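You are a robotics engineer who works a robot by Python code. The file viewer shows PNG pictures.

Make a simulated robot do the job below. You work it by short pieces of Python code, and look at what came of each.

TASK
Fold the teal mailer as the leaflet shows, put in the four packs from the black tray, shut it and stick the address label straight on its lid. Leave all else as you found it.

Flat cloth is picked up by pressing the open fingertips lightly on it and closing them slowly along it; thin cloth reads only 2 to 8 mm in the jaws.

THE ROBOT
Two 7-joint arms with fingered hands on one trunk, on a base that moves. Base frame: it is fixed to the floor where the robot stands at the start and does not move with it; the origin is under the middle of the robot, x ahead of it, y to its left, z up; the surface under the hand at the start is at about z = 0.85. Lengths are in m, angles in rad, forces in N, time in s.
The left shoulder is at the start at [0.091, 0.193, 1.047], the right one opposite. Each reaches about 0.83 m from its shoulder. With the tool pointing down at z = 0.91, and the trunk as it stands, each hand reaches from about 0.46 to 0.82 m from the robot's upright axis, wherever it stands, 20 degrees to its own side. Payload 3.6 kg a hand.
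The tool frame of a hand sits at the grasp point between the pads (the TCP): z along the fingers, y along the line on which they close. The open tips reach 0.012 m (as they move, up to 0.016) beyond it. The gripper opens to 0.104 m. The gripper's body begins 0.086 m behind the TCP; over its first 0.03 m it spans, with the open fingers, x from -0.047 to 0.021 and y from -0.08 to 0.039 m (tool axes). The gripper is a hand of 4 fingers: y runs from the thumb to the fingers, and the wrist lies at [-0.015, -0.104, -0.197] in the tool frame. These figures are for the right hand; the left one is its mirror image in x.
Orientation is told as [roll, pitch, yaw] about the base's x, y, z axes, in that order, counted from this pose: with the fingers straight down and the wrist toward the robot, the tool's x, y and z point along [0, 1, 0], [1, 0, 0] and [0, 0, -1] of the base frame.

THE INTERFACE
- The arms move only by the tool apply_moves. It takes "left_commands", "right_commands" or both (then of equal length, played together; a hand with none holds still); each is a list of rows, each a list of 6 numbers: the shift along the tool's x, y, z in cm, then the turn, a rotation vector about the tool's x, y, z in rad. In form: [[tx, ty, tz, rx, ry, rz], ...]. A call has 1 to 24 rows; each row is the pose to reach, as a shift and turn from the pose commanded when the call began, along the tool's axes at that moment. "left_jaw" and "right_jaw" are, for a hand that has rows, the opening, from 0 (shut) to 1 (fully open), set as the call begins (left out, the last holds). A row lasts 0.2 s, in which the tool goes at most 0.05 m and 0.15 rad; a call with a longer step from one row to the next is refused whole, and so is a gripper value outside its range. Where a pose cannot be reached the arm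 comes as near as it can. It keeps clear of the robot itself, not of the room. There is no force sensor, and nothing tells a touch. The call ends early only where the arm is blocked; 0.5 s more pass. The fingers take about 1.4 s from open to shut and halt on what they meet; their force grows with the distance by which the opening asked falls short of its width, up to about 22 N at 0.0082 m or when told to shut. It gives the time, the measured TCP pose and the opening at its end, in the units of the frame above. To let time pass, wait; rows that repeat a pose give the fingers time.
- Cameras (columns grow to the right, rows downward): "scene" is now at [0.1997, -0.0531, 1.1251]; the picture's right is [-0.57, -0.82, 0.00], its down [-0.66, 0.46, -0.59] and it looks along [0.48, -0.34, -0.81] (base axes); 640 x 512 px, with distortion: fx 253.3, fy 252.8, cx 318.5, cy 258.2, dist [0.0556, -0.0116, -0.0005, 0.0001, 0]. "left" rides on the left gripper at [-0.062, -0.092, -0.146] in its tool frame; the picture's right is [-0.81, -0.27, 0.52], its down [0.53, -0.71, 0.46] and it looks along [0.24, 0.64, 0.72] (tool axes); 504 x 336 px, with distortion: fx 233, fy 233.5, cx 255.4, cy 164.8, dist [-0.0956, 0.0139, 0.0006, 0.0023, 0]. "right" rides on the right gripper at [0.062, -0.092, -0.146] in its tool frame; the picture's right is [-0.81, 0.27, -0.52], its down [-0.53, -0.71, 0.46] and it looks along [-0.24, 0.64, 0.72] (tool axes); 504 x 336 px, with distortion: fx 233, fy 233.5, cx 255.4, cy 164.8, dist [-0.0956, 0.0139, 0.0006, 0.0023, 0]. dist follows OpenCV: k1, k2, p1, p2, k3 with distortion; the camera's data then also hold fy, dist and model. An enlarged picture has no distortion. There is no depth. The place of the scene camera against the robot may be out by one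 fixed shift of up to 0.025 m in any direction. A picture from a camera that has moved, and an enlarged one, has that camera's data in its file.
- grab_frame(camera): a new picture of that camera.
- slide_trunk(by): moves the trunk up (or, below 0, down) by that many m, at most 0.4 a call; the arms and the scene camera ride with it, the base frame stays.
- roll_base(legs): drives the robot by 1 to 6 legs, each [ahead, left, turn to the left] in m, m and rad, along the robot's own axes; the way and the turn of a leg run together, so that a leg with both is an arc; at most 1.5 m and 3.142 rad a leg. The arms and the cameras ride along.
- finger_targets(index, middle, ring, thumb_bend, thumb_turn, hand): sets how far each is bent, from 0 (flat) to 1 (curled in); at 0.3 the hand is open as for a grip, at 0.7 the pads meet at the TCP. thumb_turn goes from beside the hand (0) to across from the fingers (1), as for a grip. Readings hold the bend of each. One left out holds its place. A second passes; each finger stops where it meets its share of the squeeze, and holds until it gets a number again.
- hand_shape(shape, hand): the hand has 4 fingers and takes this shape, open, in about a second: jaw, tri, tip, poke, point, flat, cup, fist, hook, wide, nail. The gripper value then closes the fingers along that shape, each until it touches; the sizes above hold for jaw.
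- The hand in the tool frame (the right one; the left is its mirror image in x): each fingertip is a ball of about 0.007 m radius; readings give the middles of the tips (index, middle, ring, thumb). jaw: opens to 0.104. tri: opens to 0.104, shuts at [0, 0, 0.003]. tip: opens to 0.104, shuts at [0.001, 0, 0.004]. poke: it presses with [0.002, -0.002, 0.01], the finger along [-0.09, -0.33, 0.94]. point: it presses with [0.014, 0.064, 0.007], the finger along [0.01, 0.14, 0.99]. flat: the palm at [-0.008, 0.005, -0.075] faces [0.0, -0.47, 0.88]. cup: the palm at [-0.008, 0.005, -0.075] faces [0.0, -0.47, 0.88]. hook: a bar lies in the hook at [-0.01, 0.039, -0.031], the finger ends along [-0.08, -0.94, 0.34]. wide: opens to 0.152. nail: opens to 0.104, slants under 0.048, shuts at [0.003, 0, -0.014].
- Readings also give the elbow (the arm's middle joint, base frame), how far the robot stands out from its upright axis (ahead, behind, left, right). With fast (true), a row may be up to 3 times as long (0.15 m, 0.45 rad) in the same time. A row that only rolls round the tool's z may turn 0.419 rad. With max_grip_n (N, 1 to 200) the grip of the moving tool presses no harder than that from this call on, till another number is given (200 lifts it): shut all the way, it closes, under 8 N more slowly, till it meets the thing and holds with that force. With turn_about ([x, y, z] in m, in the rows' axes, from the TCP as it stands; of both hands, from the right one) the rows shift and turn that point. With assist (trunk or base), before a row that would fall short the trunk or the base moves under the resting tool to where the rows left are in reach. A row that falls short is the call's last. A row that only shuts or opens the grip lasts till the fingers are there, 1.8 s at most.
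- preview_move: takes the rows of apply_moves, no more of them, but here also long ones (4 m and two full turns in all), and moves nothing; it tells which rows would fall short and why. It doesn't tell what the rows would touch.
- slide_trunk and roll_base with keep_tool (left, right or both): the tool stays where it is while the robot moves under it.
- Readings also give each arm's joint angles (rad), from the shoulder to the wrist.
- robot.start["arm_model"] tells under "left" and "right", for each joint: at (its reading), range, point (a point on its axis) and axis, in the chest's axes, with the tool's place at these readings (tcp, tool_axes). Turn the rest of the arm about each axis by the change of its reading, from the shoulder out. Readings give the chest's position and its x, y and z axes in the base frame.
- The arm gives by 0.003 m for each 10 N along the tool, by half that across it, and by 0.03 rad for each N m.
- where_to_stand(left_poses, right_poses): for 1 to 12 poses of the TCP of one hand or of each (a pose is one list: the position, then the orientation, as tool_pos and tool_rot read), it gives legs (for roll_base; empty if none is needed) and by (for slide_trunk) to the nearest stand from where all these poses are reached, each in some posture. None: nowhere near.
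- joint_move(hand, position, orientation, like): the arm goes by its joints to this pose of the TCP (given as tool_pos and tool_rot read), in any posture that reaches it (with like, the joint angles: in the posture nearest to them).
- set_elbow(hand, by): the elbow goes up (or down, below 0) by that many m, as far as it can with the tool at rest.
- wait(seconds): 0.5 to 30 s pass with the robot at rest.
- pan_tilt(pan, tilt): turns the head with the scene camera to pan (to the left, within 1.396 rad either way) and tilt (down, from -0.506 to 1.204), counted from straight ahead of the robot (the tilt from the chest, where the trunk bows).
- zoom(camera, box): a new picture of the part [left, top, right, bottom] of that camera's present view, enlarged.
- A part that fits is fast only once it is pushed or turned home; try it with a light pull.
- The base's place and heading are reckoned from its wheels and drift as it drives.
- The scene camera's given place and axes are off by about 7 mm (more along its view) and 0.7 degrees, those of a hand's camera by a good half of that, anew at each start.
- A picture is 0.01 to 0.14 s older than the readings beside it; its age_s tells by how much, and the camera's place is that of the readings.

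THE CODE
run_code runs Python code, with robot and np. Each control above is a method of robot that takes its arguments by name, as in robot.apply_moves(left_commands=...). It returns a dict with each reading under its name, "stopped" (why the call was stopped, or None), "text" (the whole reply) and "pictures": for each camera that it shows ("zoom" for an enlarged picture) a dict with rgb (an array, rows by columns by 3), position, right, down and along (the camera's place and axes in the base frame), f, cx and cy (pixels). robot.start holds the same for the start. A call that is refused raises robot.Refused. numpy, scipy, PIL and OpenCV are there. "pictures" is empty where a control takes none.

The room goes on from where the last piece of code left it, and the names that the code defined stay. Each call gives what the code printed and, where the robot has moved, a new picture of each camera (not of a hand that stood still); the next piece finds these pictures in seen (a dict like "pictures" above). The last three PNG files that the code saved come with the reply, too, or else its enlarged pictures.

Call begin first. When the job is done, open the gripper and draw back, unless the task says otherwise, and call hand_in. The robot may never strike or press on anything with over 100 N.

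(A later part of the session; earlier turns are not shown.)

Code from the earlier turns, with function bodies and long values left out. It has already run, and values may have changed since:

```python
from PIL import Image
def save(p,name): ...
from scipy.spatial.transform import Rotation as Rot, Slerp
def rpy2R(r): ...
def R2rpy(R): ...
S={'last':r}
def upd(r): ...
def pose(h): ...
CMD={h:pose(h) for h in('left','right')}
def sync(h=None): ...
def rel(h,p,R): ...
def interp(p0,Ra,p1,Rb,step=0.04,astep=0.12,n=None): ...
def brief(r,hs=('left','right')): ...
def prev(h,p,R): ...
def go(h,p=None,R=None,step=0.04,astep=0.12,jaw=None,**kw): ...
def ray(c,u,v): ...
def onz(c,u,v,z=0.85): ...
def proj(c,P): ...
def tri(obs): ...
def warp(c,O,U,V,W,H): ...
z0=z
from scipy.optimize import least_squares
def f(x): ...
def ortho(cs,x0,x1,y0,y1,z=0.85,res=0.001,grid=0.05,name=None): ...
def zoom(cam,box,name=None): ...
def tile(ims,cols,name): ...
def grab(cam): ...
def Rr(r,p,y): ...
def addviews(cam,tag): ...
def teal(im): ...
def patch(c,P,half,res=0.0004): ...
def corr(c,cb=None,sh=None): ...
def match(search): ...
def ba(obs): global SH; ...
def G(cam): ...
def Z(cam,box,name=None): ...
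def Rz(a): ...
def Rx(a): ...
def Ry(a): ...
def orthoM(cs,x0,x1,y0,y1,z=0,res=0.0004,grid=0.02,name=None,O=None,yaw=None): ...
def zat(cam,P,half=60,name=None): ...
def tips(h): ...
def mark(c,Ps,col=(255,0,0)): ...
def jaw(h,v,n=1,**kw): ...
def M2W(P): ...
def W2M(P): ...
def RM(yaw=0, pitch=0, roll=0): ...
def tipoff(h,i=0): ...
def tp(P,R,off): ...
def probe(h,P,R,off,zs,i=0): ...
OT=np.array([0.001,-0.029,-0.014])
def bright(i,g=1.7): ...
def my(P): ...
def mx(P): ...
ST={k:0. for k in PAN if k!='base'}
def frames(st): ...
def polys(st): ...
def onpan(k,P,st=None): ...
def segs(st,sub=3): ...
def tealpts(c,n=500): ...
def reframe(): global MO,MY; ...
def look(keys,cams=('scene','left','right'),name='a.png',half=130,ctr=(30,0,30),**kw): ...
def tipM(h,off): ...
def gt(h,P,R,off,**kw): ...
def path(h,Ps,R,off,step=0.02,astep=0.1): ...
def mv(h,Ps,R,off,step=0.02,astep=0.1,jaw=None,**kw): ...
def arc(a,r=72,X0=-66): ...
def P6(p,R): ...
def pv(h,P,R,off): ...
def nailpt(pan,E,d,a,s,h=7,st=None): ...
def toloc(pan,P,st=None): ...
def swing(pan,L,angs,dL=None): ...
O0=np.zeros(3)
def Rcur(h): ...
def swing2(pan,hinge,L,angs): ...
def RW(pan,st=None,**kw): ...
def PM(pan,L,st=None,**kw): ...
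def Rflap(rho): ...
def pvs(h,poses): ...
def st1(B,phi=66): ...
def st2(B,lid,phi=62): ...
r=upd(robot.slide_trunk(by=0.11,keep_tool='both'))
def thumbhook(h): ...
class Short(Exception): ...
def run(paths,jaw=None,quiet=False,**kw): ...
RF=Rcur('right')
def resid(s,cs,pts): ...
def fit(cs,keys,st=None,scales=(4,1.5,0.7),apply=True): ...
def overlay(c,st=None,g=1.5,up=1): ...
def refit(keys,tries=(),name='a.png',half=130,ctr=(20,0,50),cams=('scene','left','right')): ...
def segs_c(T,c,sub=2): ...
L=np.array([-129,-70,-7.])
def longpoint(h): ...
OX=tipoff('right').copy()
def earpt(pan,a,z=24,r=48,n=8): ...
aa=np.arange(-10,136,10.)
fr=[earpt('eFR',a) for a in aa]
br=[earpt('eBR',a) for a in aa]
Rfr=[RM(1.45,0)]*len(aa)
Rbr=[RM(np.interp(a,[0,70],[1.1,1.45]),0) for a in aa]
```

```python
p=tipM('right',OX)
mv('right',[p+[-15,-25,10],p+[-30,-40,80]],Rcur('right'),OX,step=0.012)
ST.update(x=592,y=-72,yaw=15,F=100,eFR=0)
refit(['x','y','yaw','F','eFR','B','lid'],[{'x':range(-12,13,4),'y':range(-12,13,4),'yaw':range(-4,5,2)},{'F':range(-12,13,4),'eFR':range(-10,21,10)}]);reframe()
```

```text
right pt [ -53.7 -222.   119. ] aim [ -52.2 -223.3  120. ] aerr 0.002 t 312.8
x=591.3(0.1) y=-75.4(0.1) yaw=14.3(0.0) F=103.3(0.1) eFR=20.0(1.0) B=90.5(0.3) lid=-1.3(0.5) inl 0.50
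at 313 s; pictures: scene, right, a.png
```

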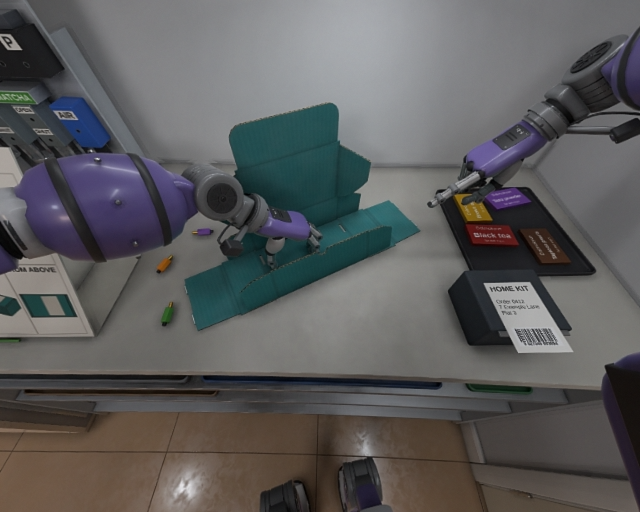

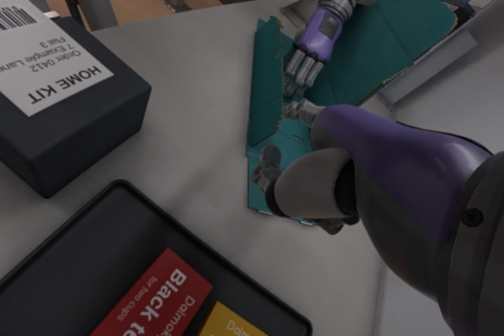

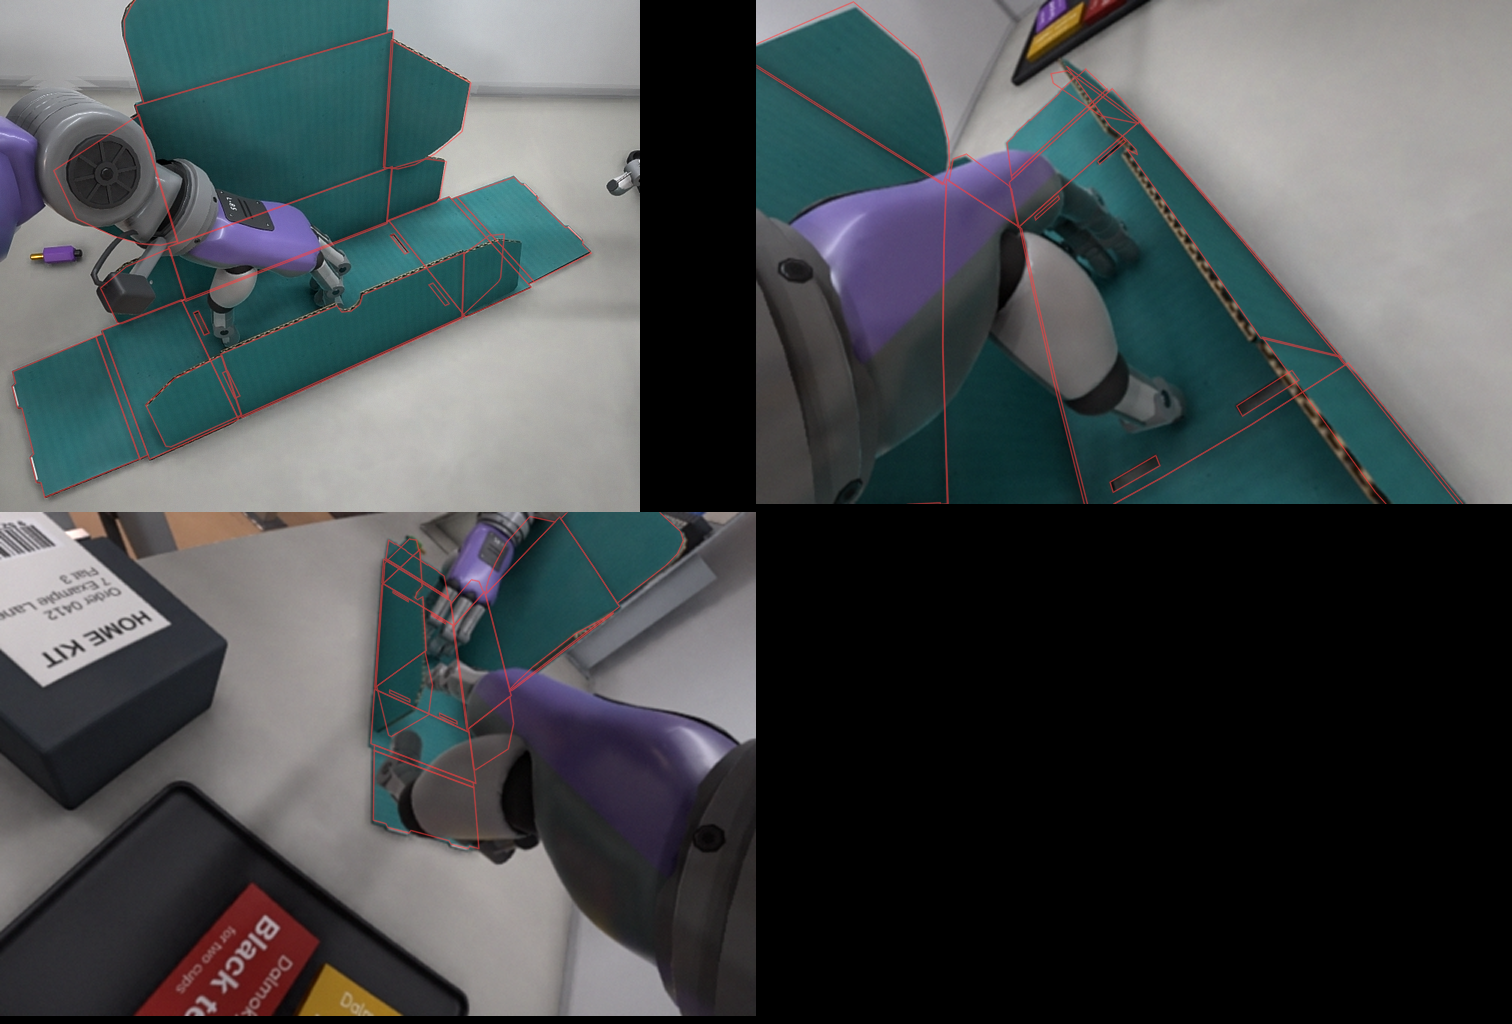

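```python
ST['eFR']=3
zc=dict(z0);zc['cam']='scene';zc=corr(zc)
BL=onz(zc,101,250,.849);BR=onz(zc,304,496,.849)
e=(BR-BL)/np.linalg.norm(BR-BL); nb=np.cross([0,0,1],e)
def f(x):
    up=nb*x[0]+np.array([0,0,x[1]])
    return np.r_[(proj(zc,BL+up)[0]-[218,25]),(proj(zc,BR+up)[0]-[539,90])]
s=least_squares(f,[0.1,0.2]);up=nb*s.x[0]+np.array([0,0,s.x[1]])
LEAF=np.array([BL,BR,BR+up,BL+up]);print(LEAF,s.fun, 'foot',onz(zc,512,427,.849))
def leafdist(P):
    P=np.atleast_2d(P)-LEAF[0];u=LEAF[1]-LEAF[0];v=LEAF[3]-LEAF[0]
    a=np.clip(P@u/(u@u),0,1);b=np.clip(P@v/(v@v),0,1)
    return np.linalg.norm(P-a[:,None]*u-b[:,None]*v,axis=1)
def wrist(h,p,R): return p+R@np.array([-0.015 if h=='right' else 0.015,-0.104,-0.197])
def armclear():
    r=S['last'];w=wrist('left',*pose('left'));el=np.array(r['left_elbow'])
    d=leafdist(w+np.linspace(0,1,11)[:,None]*(el-w))
    print('left forearm axis to leaflet',d.min().round(3),'wrist',w.round(3),'elbow',el,'| right elbow',r['right_elbow'])
armclear()
c=G('scene');Image.fromarray(mark(c,LEAF)).save('a.png')
```

```text
[[0.613  0.7414 0.849 ]
 [0.5033 0.327  0.849 ]
 [0.646  0.2892 1.1096]
 [0.7558 0.7036 1.1096]] [-0.2489 -1.453   0.2103  0.8369] foot [0.6835 0.2774 0.849 ]
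left forearm axis to leaflet 0.164 wrist [0.577 0.069 1.064] elbow [0.4308 0.305  1.1452] | right elbow [0.3412, -0.4295, 1.2916]
at 313 s; pictures: a.png
```

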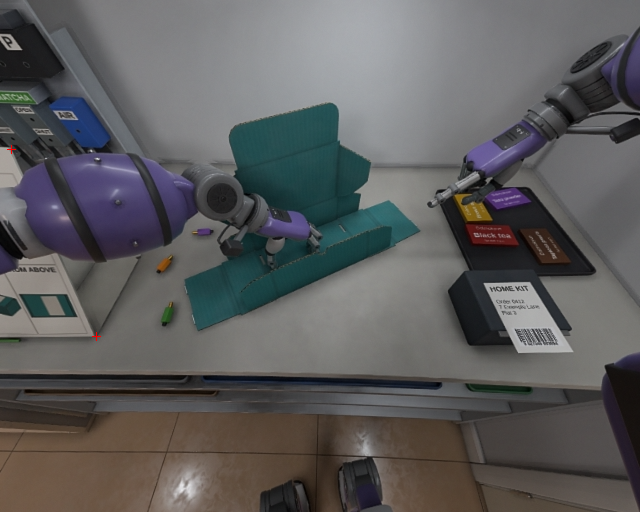

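```python
Ru=RM(1.35,0.3)
def fin(a,z=60,Y=-75): return PM('F',[-66-z,Y,7],F=a)
print(pvs('right',[tp(P,Ru,OX) for P in ([-25,-75,120],[-25,-75,62],fin(85))]))
mv('right',[[-25,-90,120],[-25,-75,62],fin(100),fin(94),fin(87)],Ru,OX,step=0.015)
ST['F']=88
refit(['x','y','yaw','F'],[{'F':range(-6,7,3)}],name=None)
mv('right',[fin(96),fin(110)],Ru,OX,step=0.01)
ST['F']=96
refit(['x','y','yaw','F'],[{'F':range(-9,10,3)}]);reframe()
```

```text
every row is in reach
right pt [-63.4 -75.4  58.5] aim [-61.2 -75.   60.2] aerr 0.003 t 316.9
x=591.7(0.2) y=-75.5(0.1) yaw=14.4(0.1) F=86.8(0.2) inl 0.35
right pt [-38.1 -74.2  54.2] aim [-37.4 -75.3  53.5] aerr 0.003 t 318.2
x=591.7(0.1) y=-75.6(0.1) yaw=14.3(0.0) F=93.5(0.1) inl 0.36
at 318 s; pictures: scene, right, a.png
```

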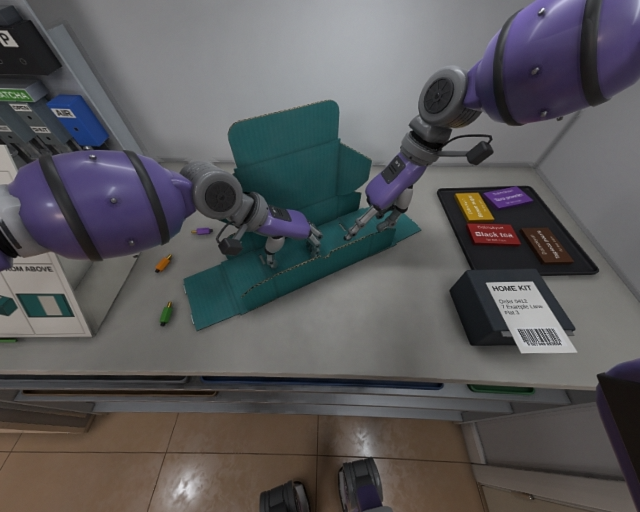

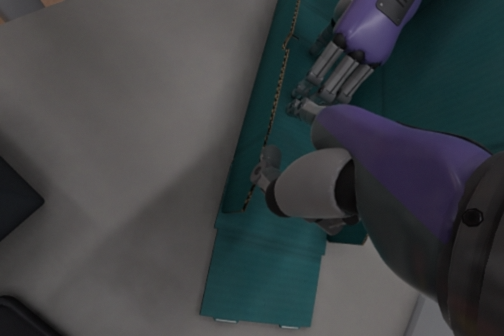

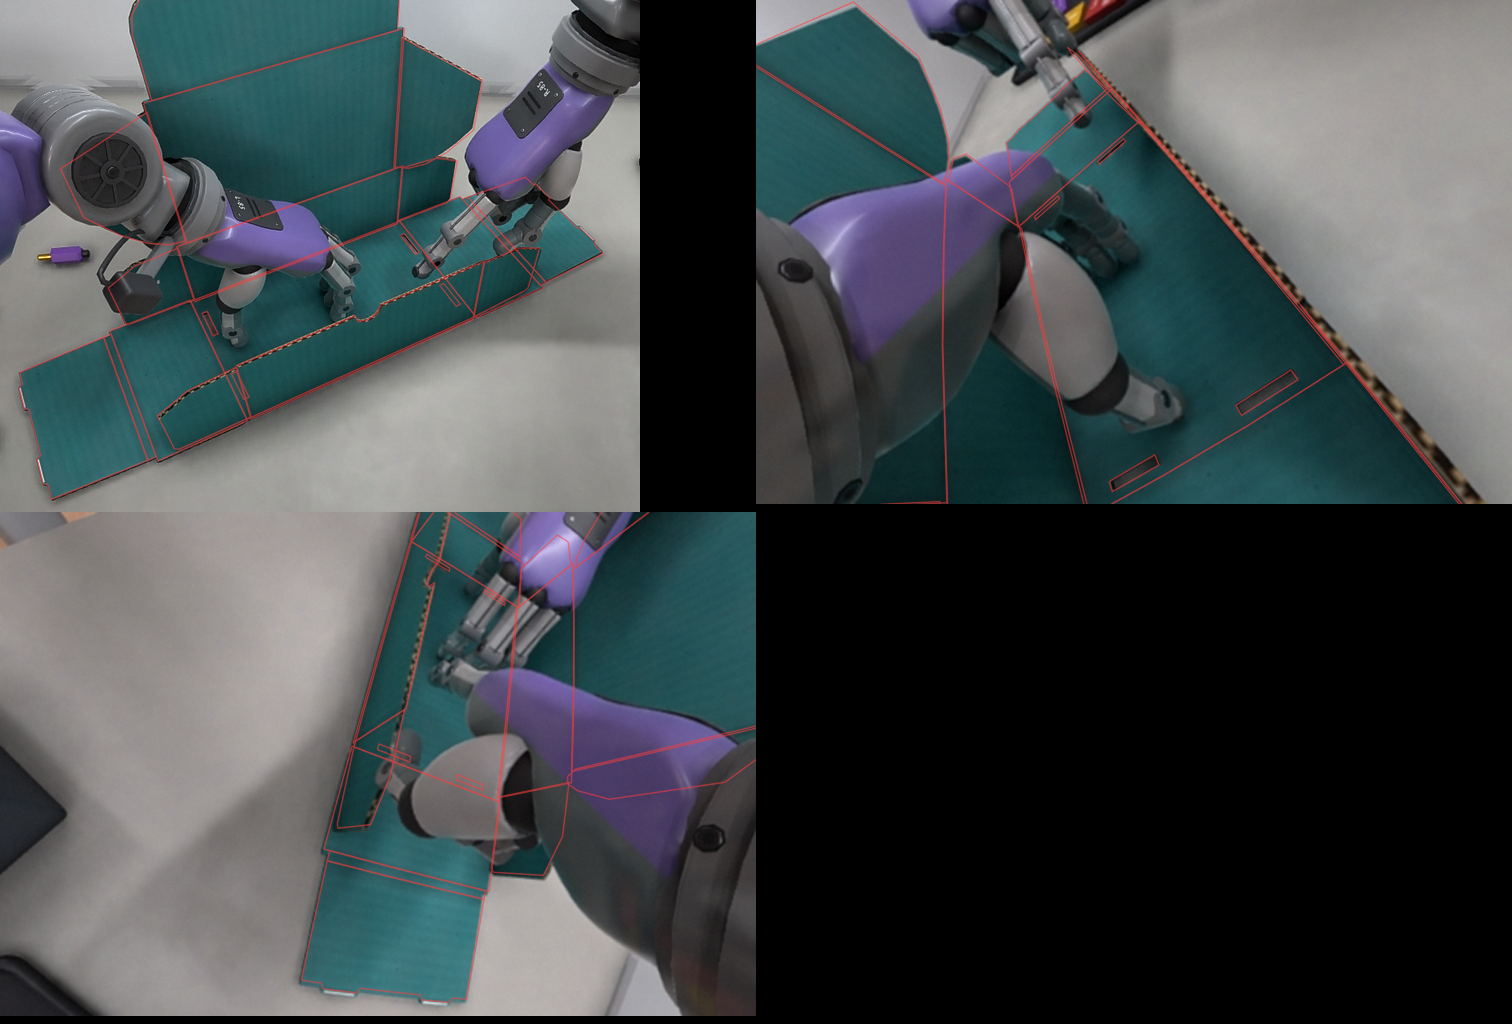

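```python
mv('right',[fin(96),fin(88),fin(83)],Ru,OX,step=0.01)
ST['F']=83
refit(['F'],[{'F':range(-4,5,2)}],name=None)
mv('right',[fin(92),fin(110),[-30,-85,120],[-60,-150,160]],Ru,OX,step=0.015)
ST['F']=89
refit(['x','y','yaw','F','B','lid'],[{'F':range(-4,5,2)}]);reframe()
```

```text
right pt [-65.9 -73.1  61.5] aim [-65.4 -75.   60.4] aerr 0.004 t 319.5
F=82.1(0.1) inl 0.31
right pt [ -61.2 -149.8  159.9] aim [ -60 -150  160] aerr 0.004 t 323.0
x=591.4(0.1) y=-75.7(0.1) yaw=14.5(0.0) F=93.2(0.1) B=89.1(0.1) lid=0.1(0.2) inl 0.48
at 323 s; pictures: scene, right, a.png
```

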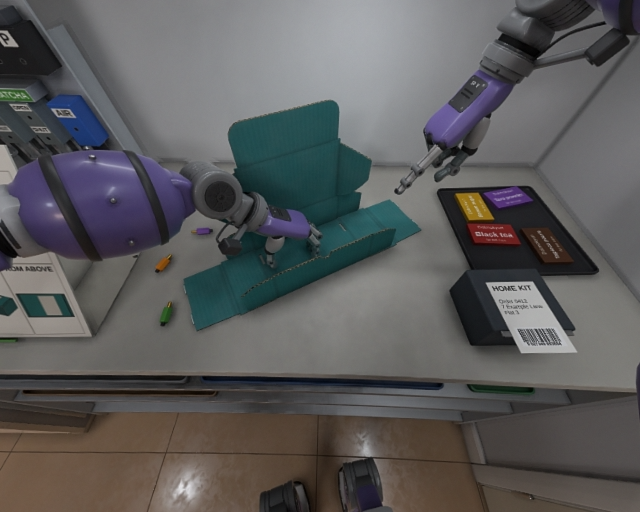

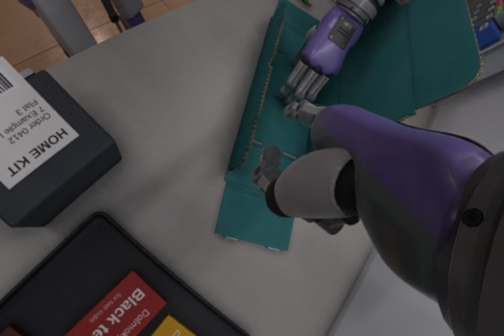

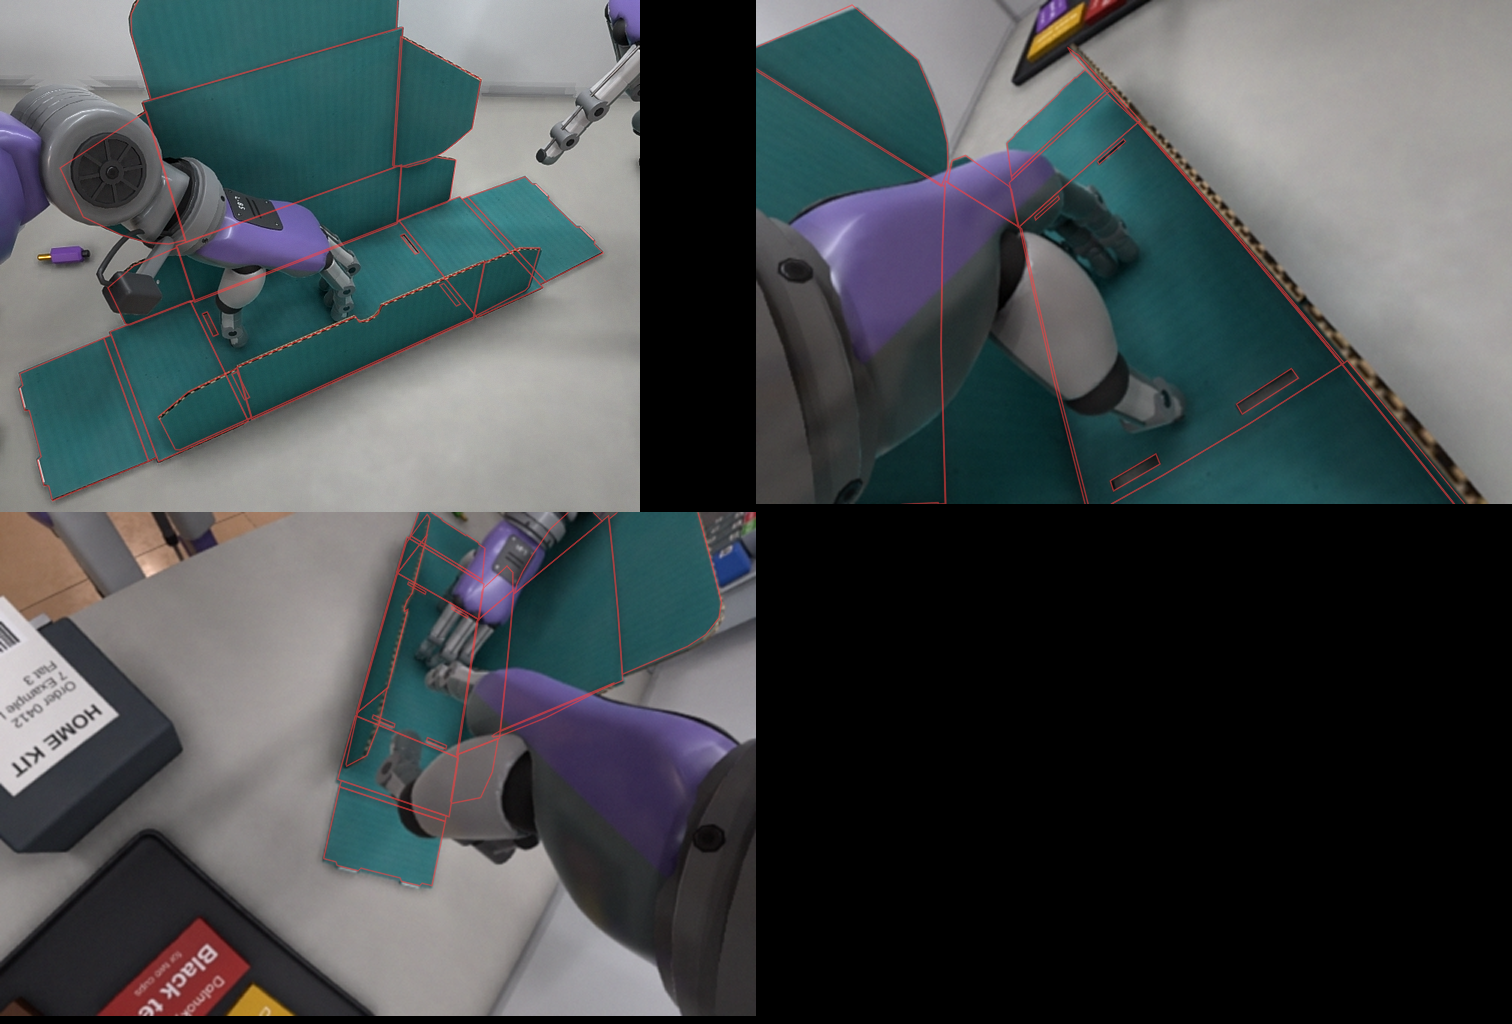

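```python
def unfoldF(a):
    mv('right',[[-30,-80,100],[-35,-75,62]]+[fin(x) for x in np.linspace(92,a,5)],Ru,OX,step=0.015)
    upd(robot.wait(seconds=1))
    mv('right',[fin(x) for x in np.linspace(a,104,6)[1:]],Ru,OX,step=0.01)
    refit(['x','y','yaw','F'],[{'F':range(-12,5,2)}]);reframe()
unfoldF(69)
```

```text
right pt [-81.5 -72.2  58. ] aim [-80.  -75.   58.7] aerr 0.003 t 326.7
right pt [-45.9 -73.2  55.4] aim [-43.7 -75.   56.1] aerr 0.003 t 329.3
x=590.6(0.2) y=-75.2(0.1) yaw=14.4(0.0) F=85.3(0.2) inl 0.35
at 329 s; pictures: scene, right, a.png
```

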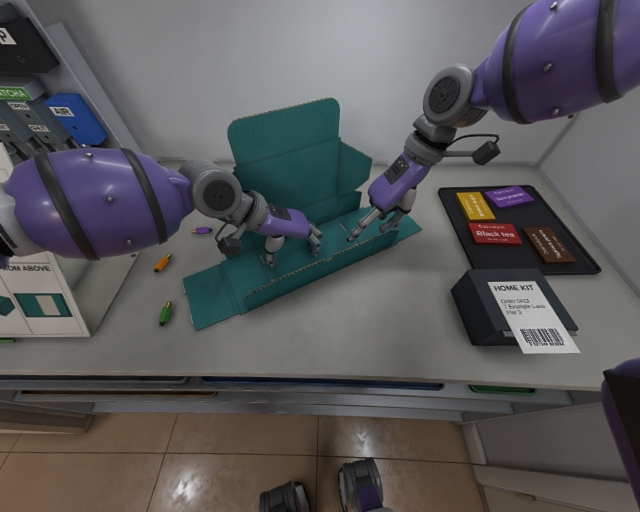

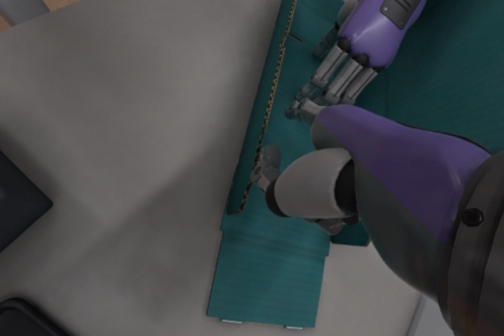

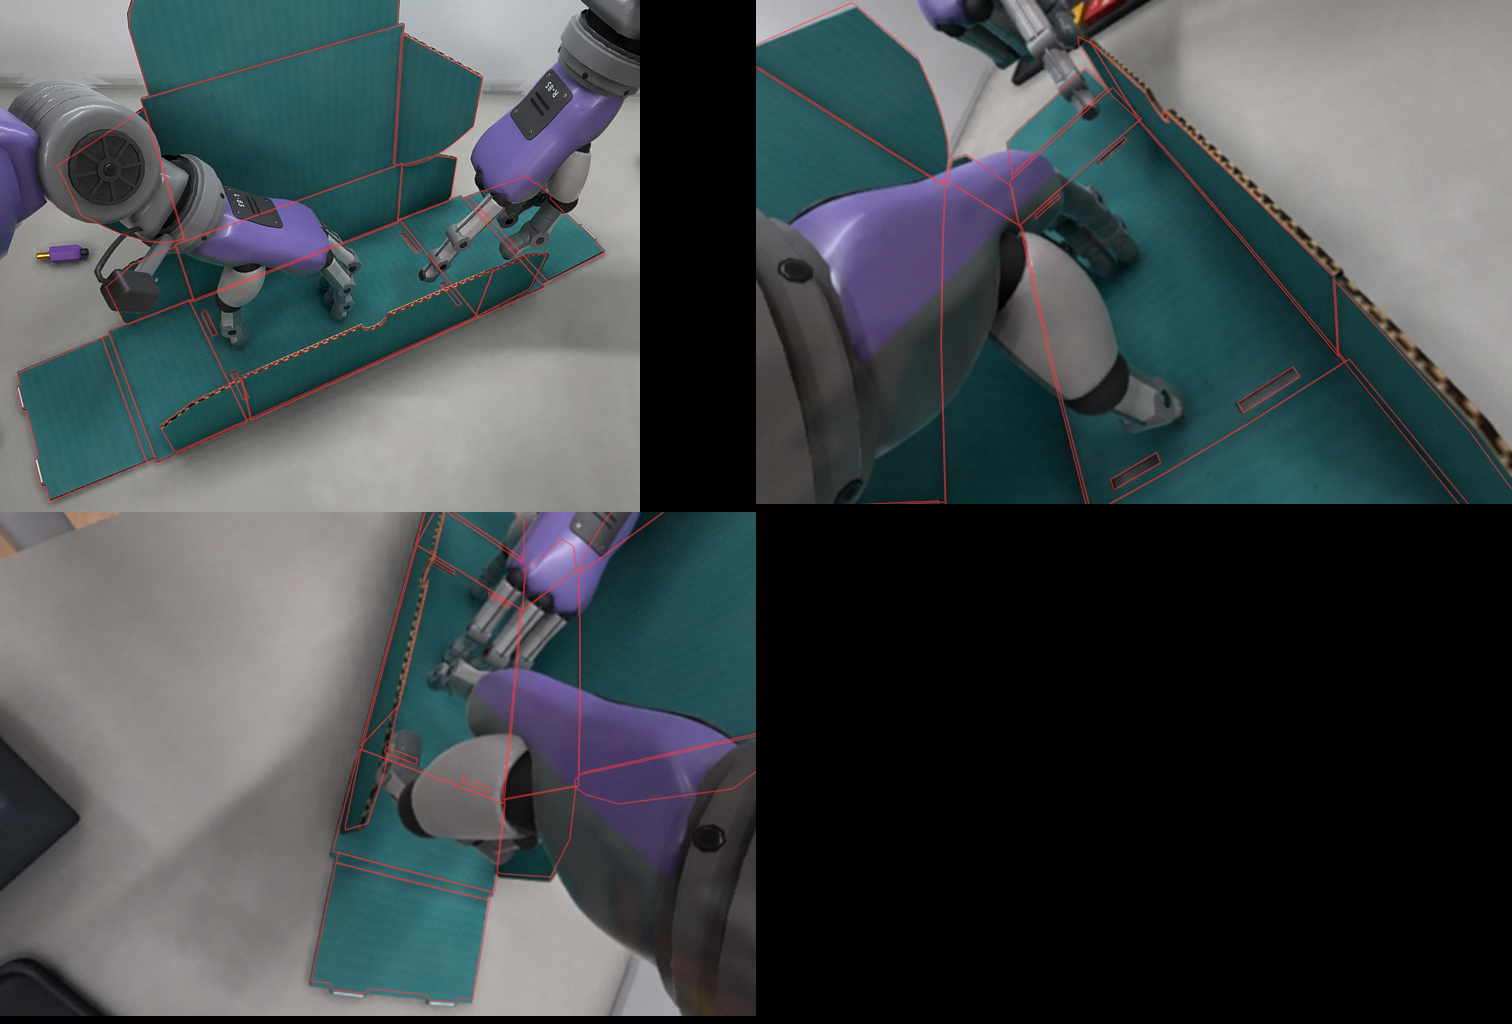

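```python
mv('right',[[-35,-80,110],[-70,-140,160]],Ru,OX,step=0.02)
p=tipM('left',O0);print(p)
mv('left',[p+[-3,0,25],p+[-12,0,105],[-70,170,140]],[Rcur('left'),Rcur('left'),RM(-1.2,0)],O0,step=0.02)
armclear()
mv('right',[[-75,-100,140]],RM(0,0),O0)
r=upd(robot.hand_shape(shape='tri',hand='right'));r=jaw('right',0.4);print(r['right_fingertips'])
refit(['x','y','yaw','F','B','lid'],[{'F':range(-4,5,2)}]);reframe()
print(pvs('right',[tp(P,RM(0,0),O0) for P in ([-70,35,120],[-70,35,52])]))
```

```text
right pt [ -70.5 -140.   159.7] aim [ -70 -140  160] aerr 0.003 t 331.4
[-3.8761 46.722   6.    ]
left pt [-69.1 169.5 138.8] aim [-70 170 140] aerr 0.008 t 334.8
left forearm axis to leaflet 0.252 wrist [0.435 0.166 1.186] elbow [0.3448 0.4368 1.2214] | right elbow [0.3184, -0.4252, 1.3319]
NOTE ['right hand out of reach, approached as far as the arm can: row 11 (row 11: joint 2, 7 at its end (1 is at the shoulder); short by 0.009 m and 0.07 rad)']
right pos [ 0.5502 -0.2255  0.9988] rot [-0.032  0.076  0.611] gap 0.0502 elbow [0.3073, -0.3627, 1.4222] q [-0.113, 2.567, 0.038, 2.119, -0.789, 0.08, 2.918]
Traceback (most recent call last):
  File "code67", line 6, in <module>
    mv('right',[[-75,-100,140]],RM(0,0),O0)
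    ~~^^^^^^^^^^^^^^^^^^^^^^^^^^^^^^^^^^^^^
  File "code23", line 18, in mv
    r=run({h:path(h,Ps,R,off,step,astep)},jaw=jaw,quiet=True,**kw)
  File "code50", line 21, in run
    raise Short(str(r['stopped']))
Short: None
at 337 s; pictures: scene, right, left
```

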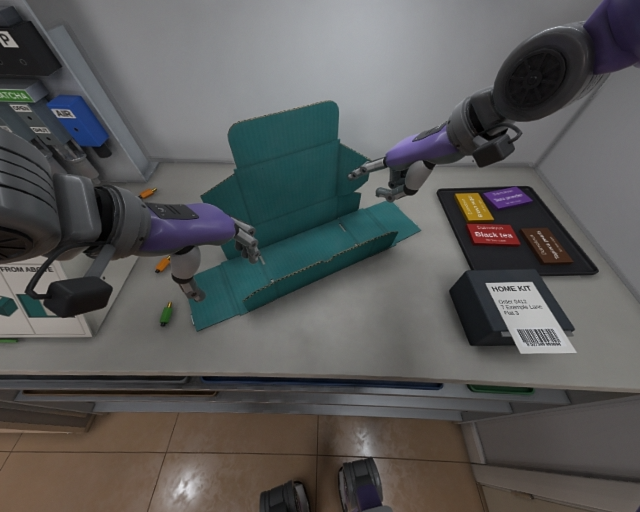

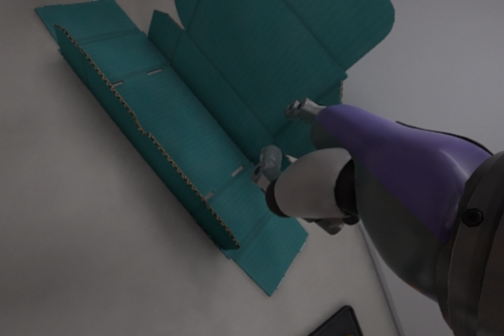

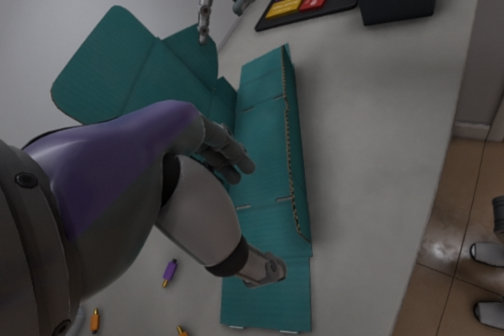

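```python
r=upd(robot.set_elbow(hand='right',by=-0.15));brief(r,['right']);sync('right')
print(pvs('right',[tp(P,RM(0,0),O0) for P in ([-75,-100,140],[-70,35,120],[-70,35,52])]))
```

```text
right pos [ 0.5503 -0.2252  0.999 ] rot [-0.033  0.075  0.614] gap 0.0502 elbow [0.3073, -0.3627, 1.4222] q [-0.113, 2.566, 0.04, 2.117, -0.789, 0.082, 2.916]
right hand would fall short: row 1, 2, 3 (row 1: joint 2, 7 at its end (1 is at the shoulder); short by 0.036 m and 0.349 rad; another posture of the arm reaches the last pose; with assist the robot looks for a place from which the rows are in reach)
at 338 s; pictures: scene
```

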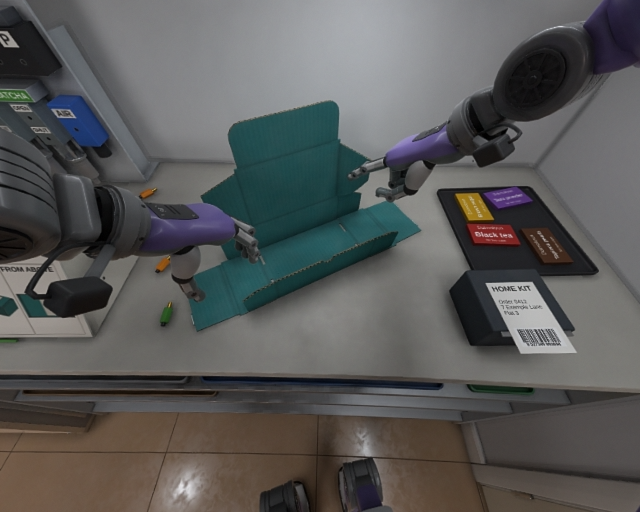

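```python
AM=robot.start['arm_model']
def FK(h,q,r=None):
    r=r or S['last'];m=AM[h];R=np.eye(3);t=np.zeros(3);pts=[]
    for i in range(7):
        p=np.array(m['point'][i]);pts.append(R@p+t)
        Ri=Rot.from_rotvec(np.array(m['axis'][i])/np.linalg.norm(m['axis'][i])*(q[i]-m['at'][i])).as_matrix()
        t=t+R@(p-Ri@p);R=R@Ri
    C=np.array(r['chest axes']).T;c=np.array(r['chest position'])
    return C@(R@np.array(m['tcp'])+t)+c,C@R@np.array(m['tool_axes']).T,[C@p+c for p in pts]
def IK(h,p,R,q0,w=0.02):
    rg=np.array(AM[h]['range'])
    def f(q):
        a,b,_=FK(h,q);M=R.T@b
        return np.r_[(a-p)*10,Rot.from_matrix(M).as_rotvec(),w*(q-q0)]
    s=least_squares(f,np.clip(q0,rg[:,0]+.02,rg[:,1]-.02),bounds=(rg[:,0]+.01,rg[:,1]-.01));return s.x,np.abs(s.fun[:6]).max()
q=np.array(S['last']['right_joint angles']);print(FK('right',q)[0],pose('right')[0])
pt=np.array([0.50,-0.25,1.02]);Rt=Rr(0,0,0.6)
q1,e=IK('right',pt,Rt,np.array([-0.335,2.0,0.784,2.21,1.374,-0.707,0.7]));print(q1,e,FK('right',q1)[2][3])
for t in np.linspace(0,1,8):
    a,b,P=FK('right',q+(q1-q)*t);print(W2M(a).round(),W2M(a+b@OX).round(),R2rpy(b).round(2),P[3].round(2))
```

```text
[ 0.5507 -0.2254  0.9984] [ 0.5503 -0.2252  0.999 ]
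[-0.324   1.6507  0.7403  2.2893  1.4748 -0.8923  0.2247] 0.0003345834949077603 [ 0.1961 -0.5016  1.229 ]
[ -76. -136.  148.] [  5. -93. 158.] [-0.03  0.08  0.61] [ 0.31 -0.36  1.42]
[ -43. -102.  167.] [ 33. -60. 199.] [ 0.01 -0.15  0.64] [ 0.3  -0.39  1.4 ]
[-17. -98. 190.] [ 55. -62. 236.] [-0.01 -0.33  0.59] [ 0.29 -0.42  1.37]
[  -5. -115.  205.] [ 66. -86. 256.] [-0.04 -0.41  0.5 ] [ 0.28 -0.44  1.34]
[ -12. -140.  205.] [  62. -116.  254.] [-0.08 -0.38  0.42] [ 0.26 -0.46  1.32]
[ -39. -159.  192.] [  41. -136.  232.] [-0.1  -0.27  0.38] [ 0.24 -0.48  1.29]
[ -81. -161.  177.] [   2. -134.  205.] [-0.08 -0.12  0.44] [ 0.22 -0.49  1.26]
[-131. -147.  169.] [ -50. -106.  187.] [-0.   0.   0.6] [ 0.2  -0.5   1.23]
at 338 s; pictures: none, as the robot has not moved
```

```python
q1=q.copy();q1[1]=2.5;q1[4]=1.3;q1[5]=-0.15;q1[6]=0.83
for t in np.linspace(0,1,6):
    a,b,P=FK('right',q+(q1-q)*t);print(W2M(a).round(),W2M(a+b@OX).round())
a,b,_=FK('right',q1)
def jm(h,p,R,like):
    r=upd(robot.joint_move(hand=h,position=list(map(float,p)),orientation=list(map(float,R2rpy(R))),like=list(map(float,like))));sync(h);brief(r,[h]);return r
if W2M(a+b@OX)[0]<25:
    jm('right',a,b,q1)
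    r=upd(robot.set_elbow(hand='right',by=-0.12));brief(r,['right']);sync('right')
```

```text
[ -76. -136.  148.] [  5. -93. 158.]
[ -67. -132.  152.] [ 14. -90. 168.]
[ -58. -136.  156.] [ 23. -96. 175.]
[ -55. -146.  155.] [  27. -109.  175.]
[ -60. -158.  151.] [  24. -123.  167.]
[ -72. -165.  143.] [  13. -131.  155.]
right pos [ 0.562  -0.2528  0.9944] rot [-0.093  0.06   0.496] gap 0.0517 elbow [0.2895, -0.4136, 1.3804] q [-0.134, 2.335, 0.168, 2.117, 1.375, -0.33, 0.665]
right pos [ 0.5619 -0.253   0.9945] rot [-0.096  0.063  0.497] gap 0.0533 elbow [0.2666, -0.4796, 1.2645] q [-0.559, 1.92, 0.843, 2.117, 1.307, -0.819, 0.457]
at 343 s; pictures: scene, right
```

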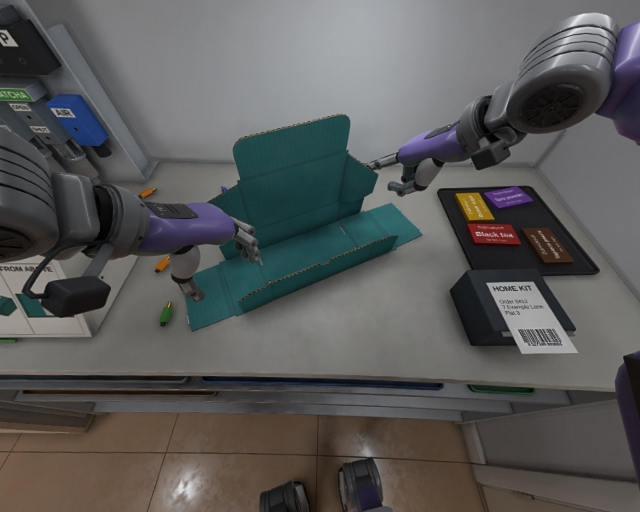

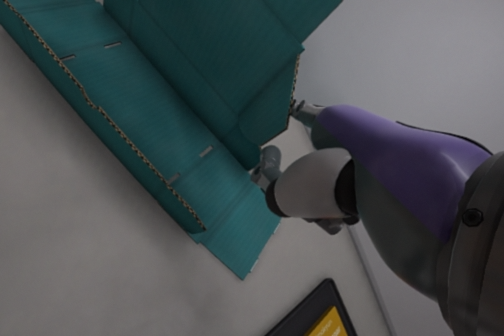

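```python
p=tipM('right',OX);print(p)
mv('right',[p+[5,-25,0],p+[0,-60,0]],Rcur('right'),OX,step=0.01)
r=upd(robot.hand_shape(shape='tri',hand='right'));r=jaw('right',0.4);print(r['right_fingertips'])
refit(['x','y','yaw','F','B','lid','dR'],[{'x':range(-12,9,4),'y':range(-8,9,4),'yaw':range(-4,3,2)},{'B':range(-4,13,4),'lid':range(-4,13,4)},{'F':range(-4,5,2)}]);reframe()
```

```text
[  13.2002 -131.4099  154.9231]
right pt [  13.8 -191.1  155.6] aim [  13.2 -191.4  154.9] aerr 0.004 t 344.6
[[0.0075, 0.0264, 0.0046], [-0.0087, 0.0276, 0.0035], [-0.0248, -0.0071, -0.0553], [0.0005, -0.0283, 0.0031]]
x=585.5(0.1) y=-70.0(0.1) yaw=12.5(0.0) F=86.5(0.1) B=93.3(0.4) lid=-1.1(0.6) dR=45.9(0.3) inl 0.66
at 347 s; pictures: scene, right, a.png
```

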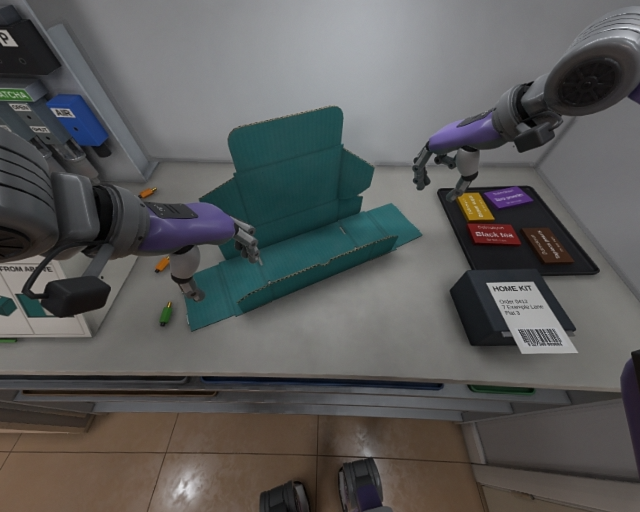

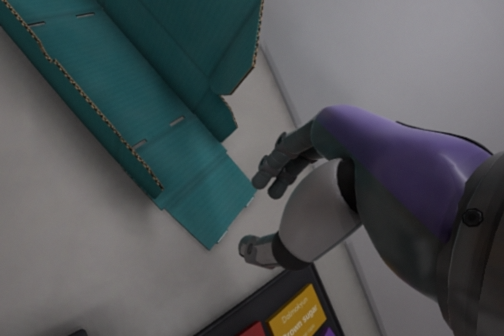

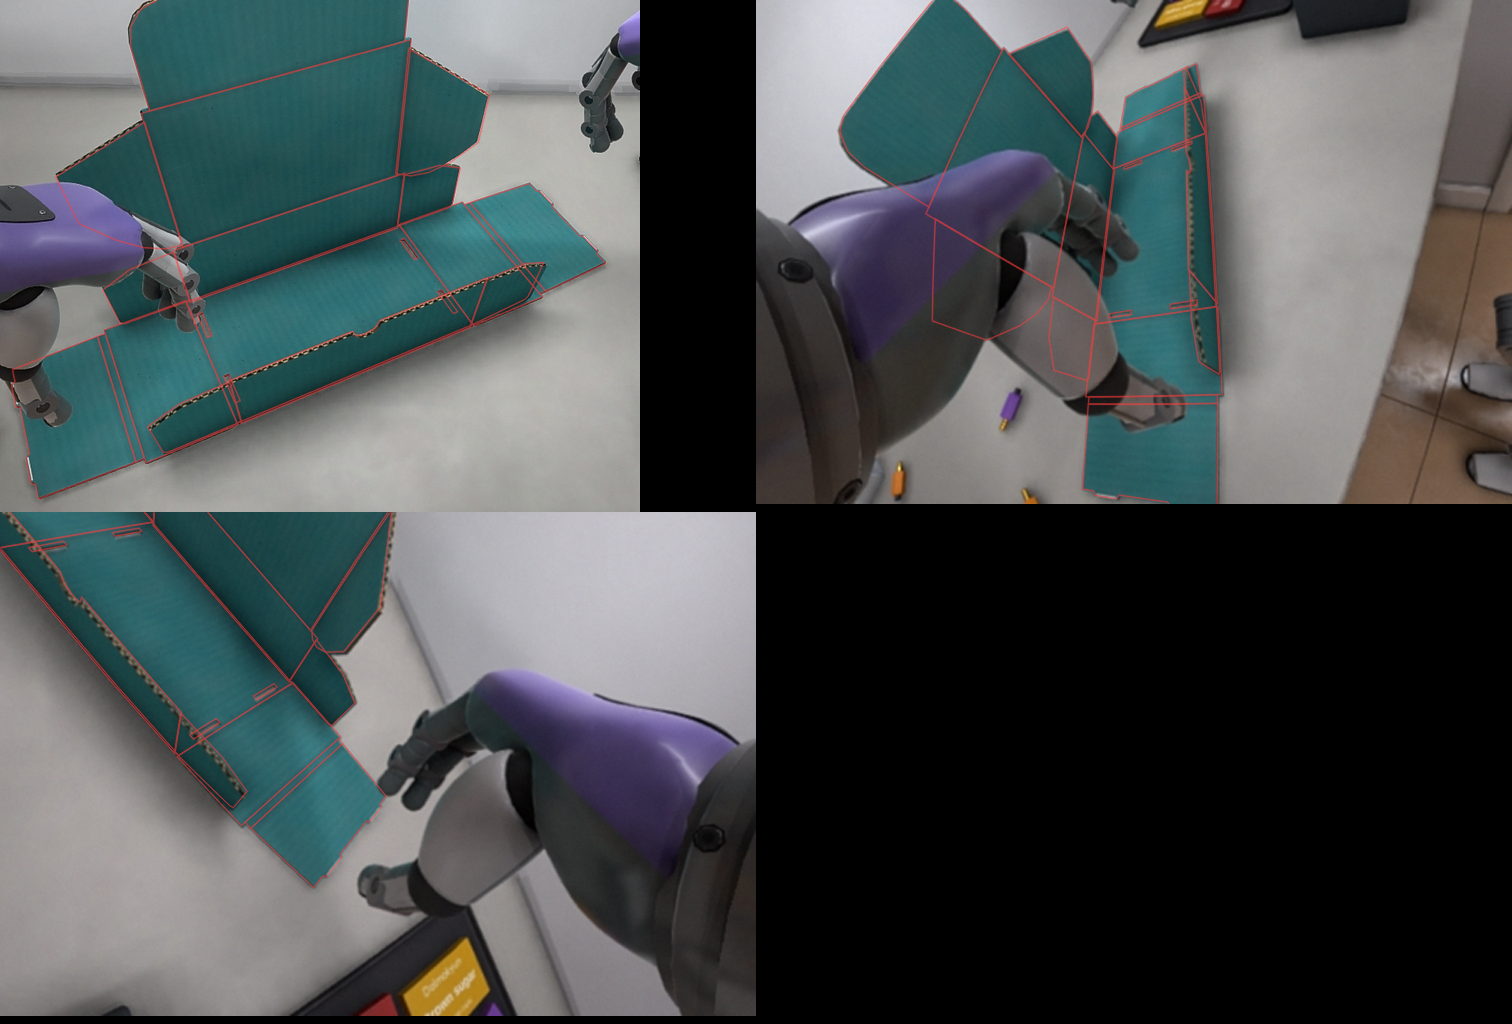

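```python
mv('left',[[-100,230,120]],RM(-1.2,0),O0)
R_=RM(0,0)
pts=[[-75,-120,125],[-69,32,110],[-69,32,52]]
print(pvs('right',[tp(P,R_,O0) for P in pts]))
mv('right',pts,R_,O0,step=0.025)
r=jaw('right',0.12);r=jaw('right',0);print(r['right_finger_gap'],r['right_fingertips'])
refit(['x','y','yaw','F','B','lid']);reframe();armclear()
```

```text
left pt [-98.3 228.  119.1] aim [-100  230  120] aerr 0.005 t 348.6
every row is in reach
right pt [-67.4  31.9  53.8] aim [-69  32  52] aerr 0.009 t 352.7
0.0 [[0.0088, 0.0056, 0.0044], [-0.0081, 0.0047, 0.0035], [-0.026, -0.0062, -0.0578], [-0.0006, -0.0082, 0.0026]]
x=581.5(0.1) y=-69.9(0.2) yaw=12.6(0.0) F=90.6(0.2) B=89.6(0.2) lid=2.5(0.3) inl 0.45
left forearm axis to leaflet 0.257 wrist [0.395 0.227 1.167] elbow [0.2659 0.4815 1.2141] | right elbow [0.4202, -0.3497, 1.2308]
at 356 s; pictures: scene, right, left, a.png
```

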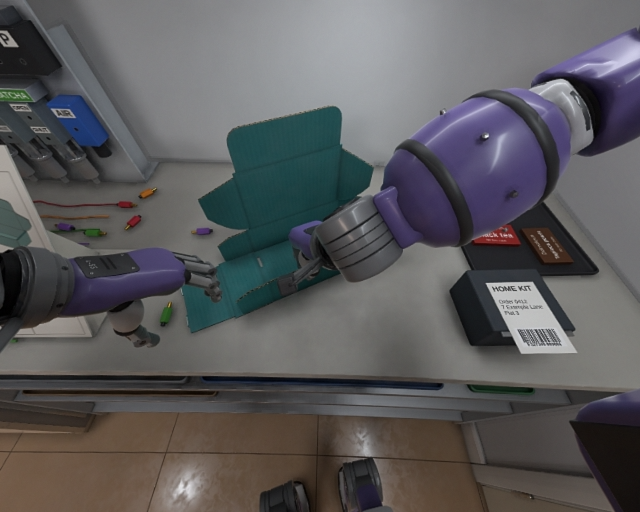

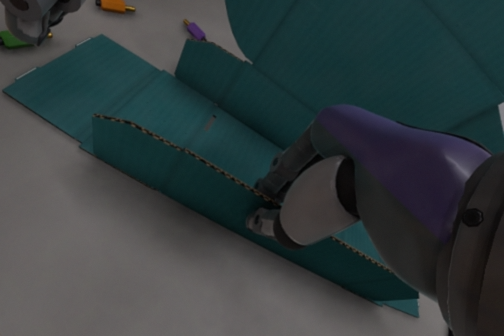

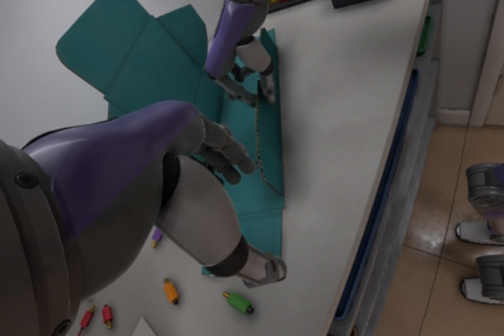

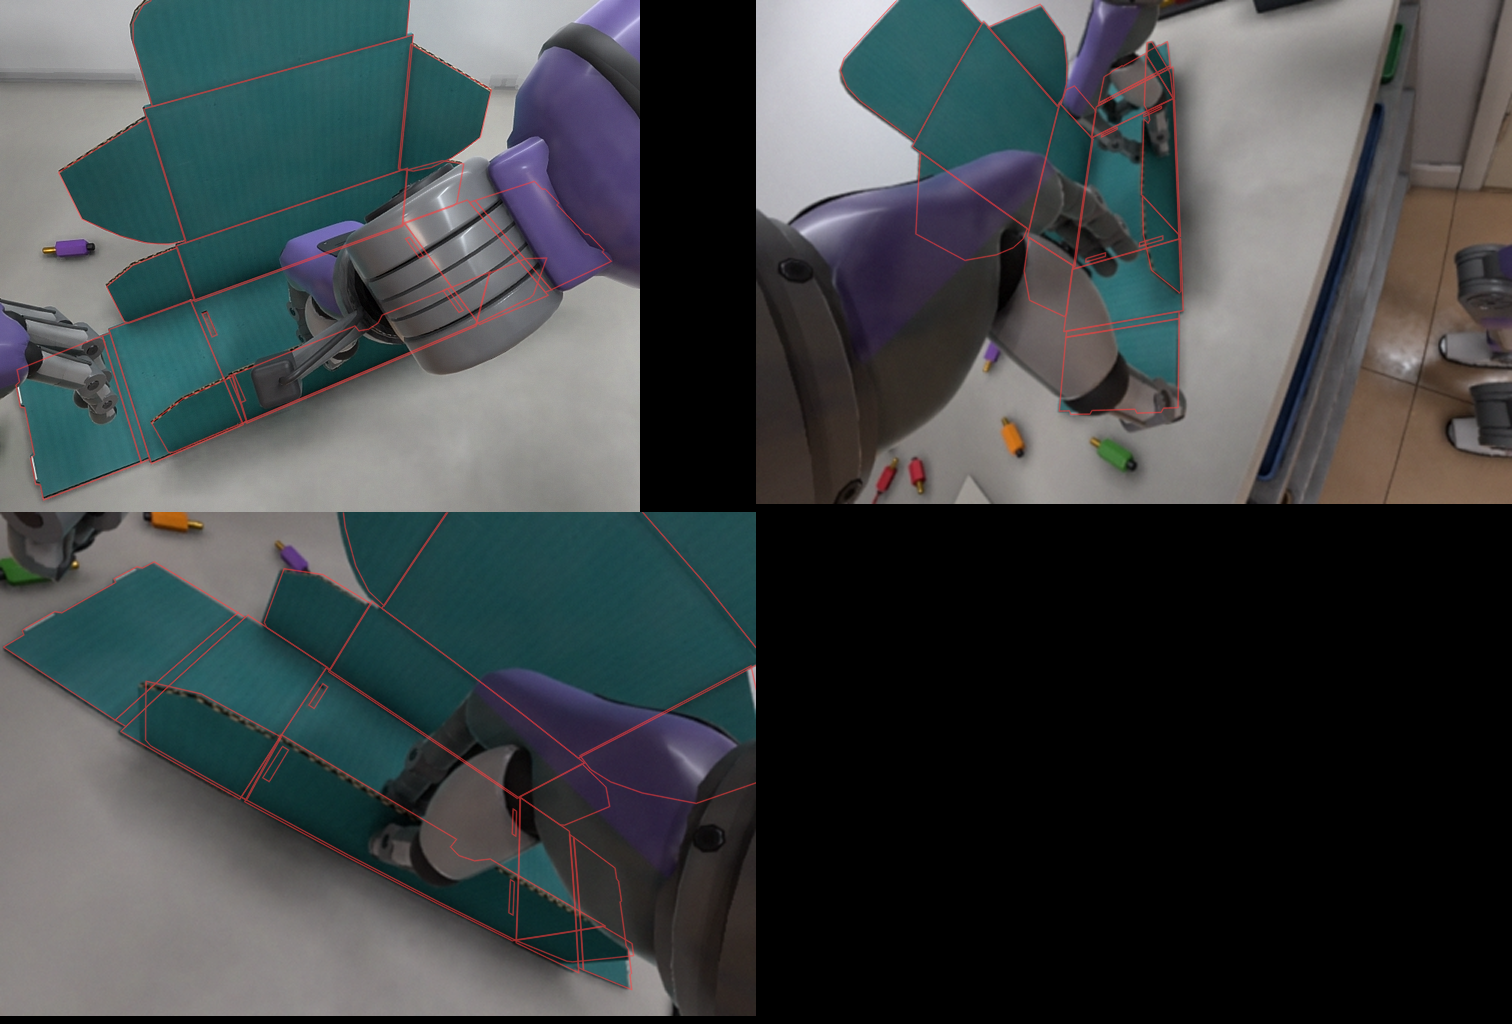

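```python
def carry(h,targets,dz=0,step=0.008):
    p,R=CMD[h];o=np.array([ST['x'],ST['y'],0])/1000;Rb=Rz(np.radians(ST['yaw']))
    lp=Rb.T@(p-o);lR=Rb.T@R
    cur=np.array([ST['x'],ST['y'],ST['yaw']]);out=[]
    for t in targets:
        t=np.array(t,float);n=int(np.ceil(max(np.linalg.norm(t[:2]-cur[:2])/1000/step,abs(t[2]-cur[2])/1.5,1)))
        for s in np.arange(1,n+1)/n:
            v=cur+(t-cur)*s;Rn=Rz(np.radians(v[2]));out.append((np.array([v[0],v[1],dz])/1000+Rn@lp,Rn@lR))
        cur=t
    t=pvs(h,out[::max(1,len(out)//20)]+[out[-1]]);print(t)
    if not t.startswith('every'): raise Short(t)
    run({h:out});ST.update(x=cur[0],y=cur[1],yaw=cur[2])
carry('right',[[580,-95,14],[568,-110,25]])
refit(['x','y','yaw','F','B','lid'],[{'x':range(-6,7,3),'y':range(-6,7,3),'yaw':range(-4,3,1)}]);reframe()
```

```text
every row is in reach
right at [-91.9 -20.1  53.2]
x=566.6(0.1) y=-111.9(0.1) yaw=23.6(0.0) F=90.2(0.1) B=88.9(0.3) lid=1.7(0.5) inl 0.49
at 359 s; pictures: scene, right, a.png
```

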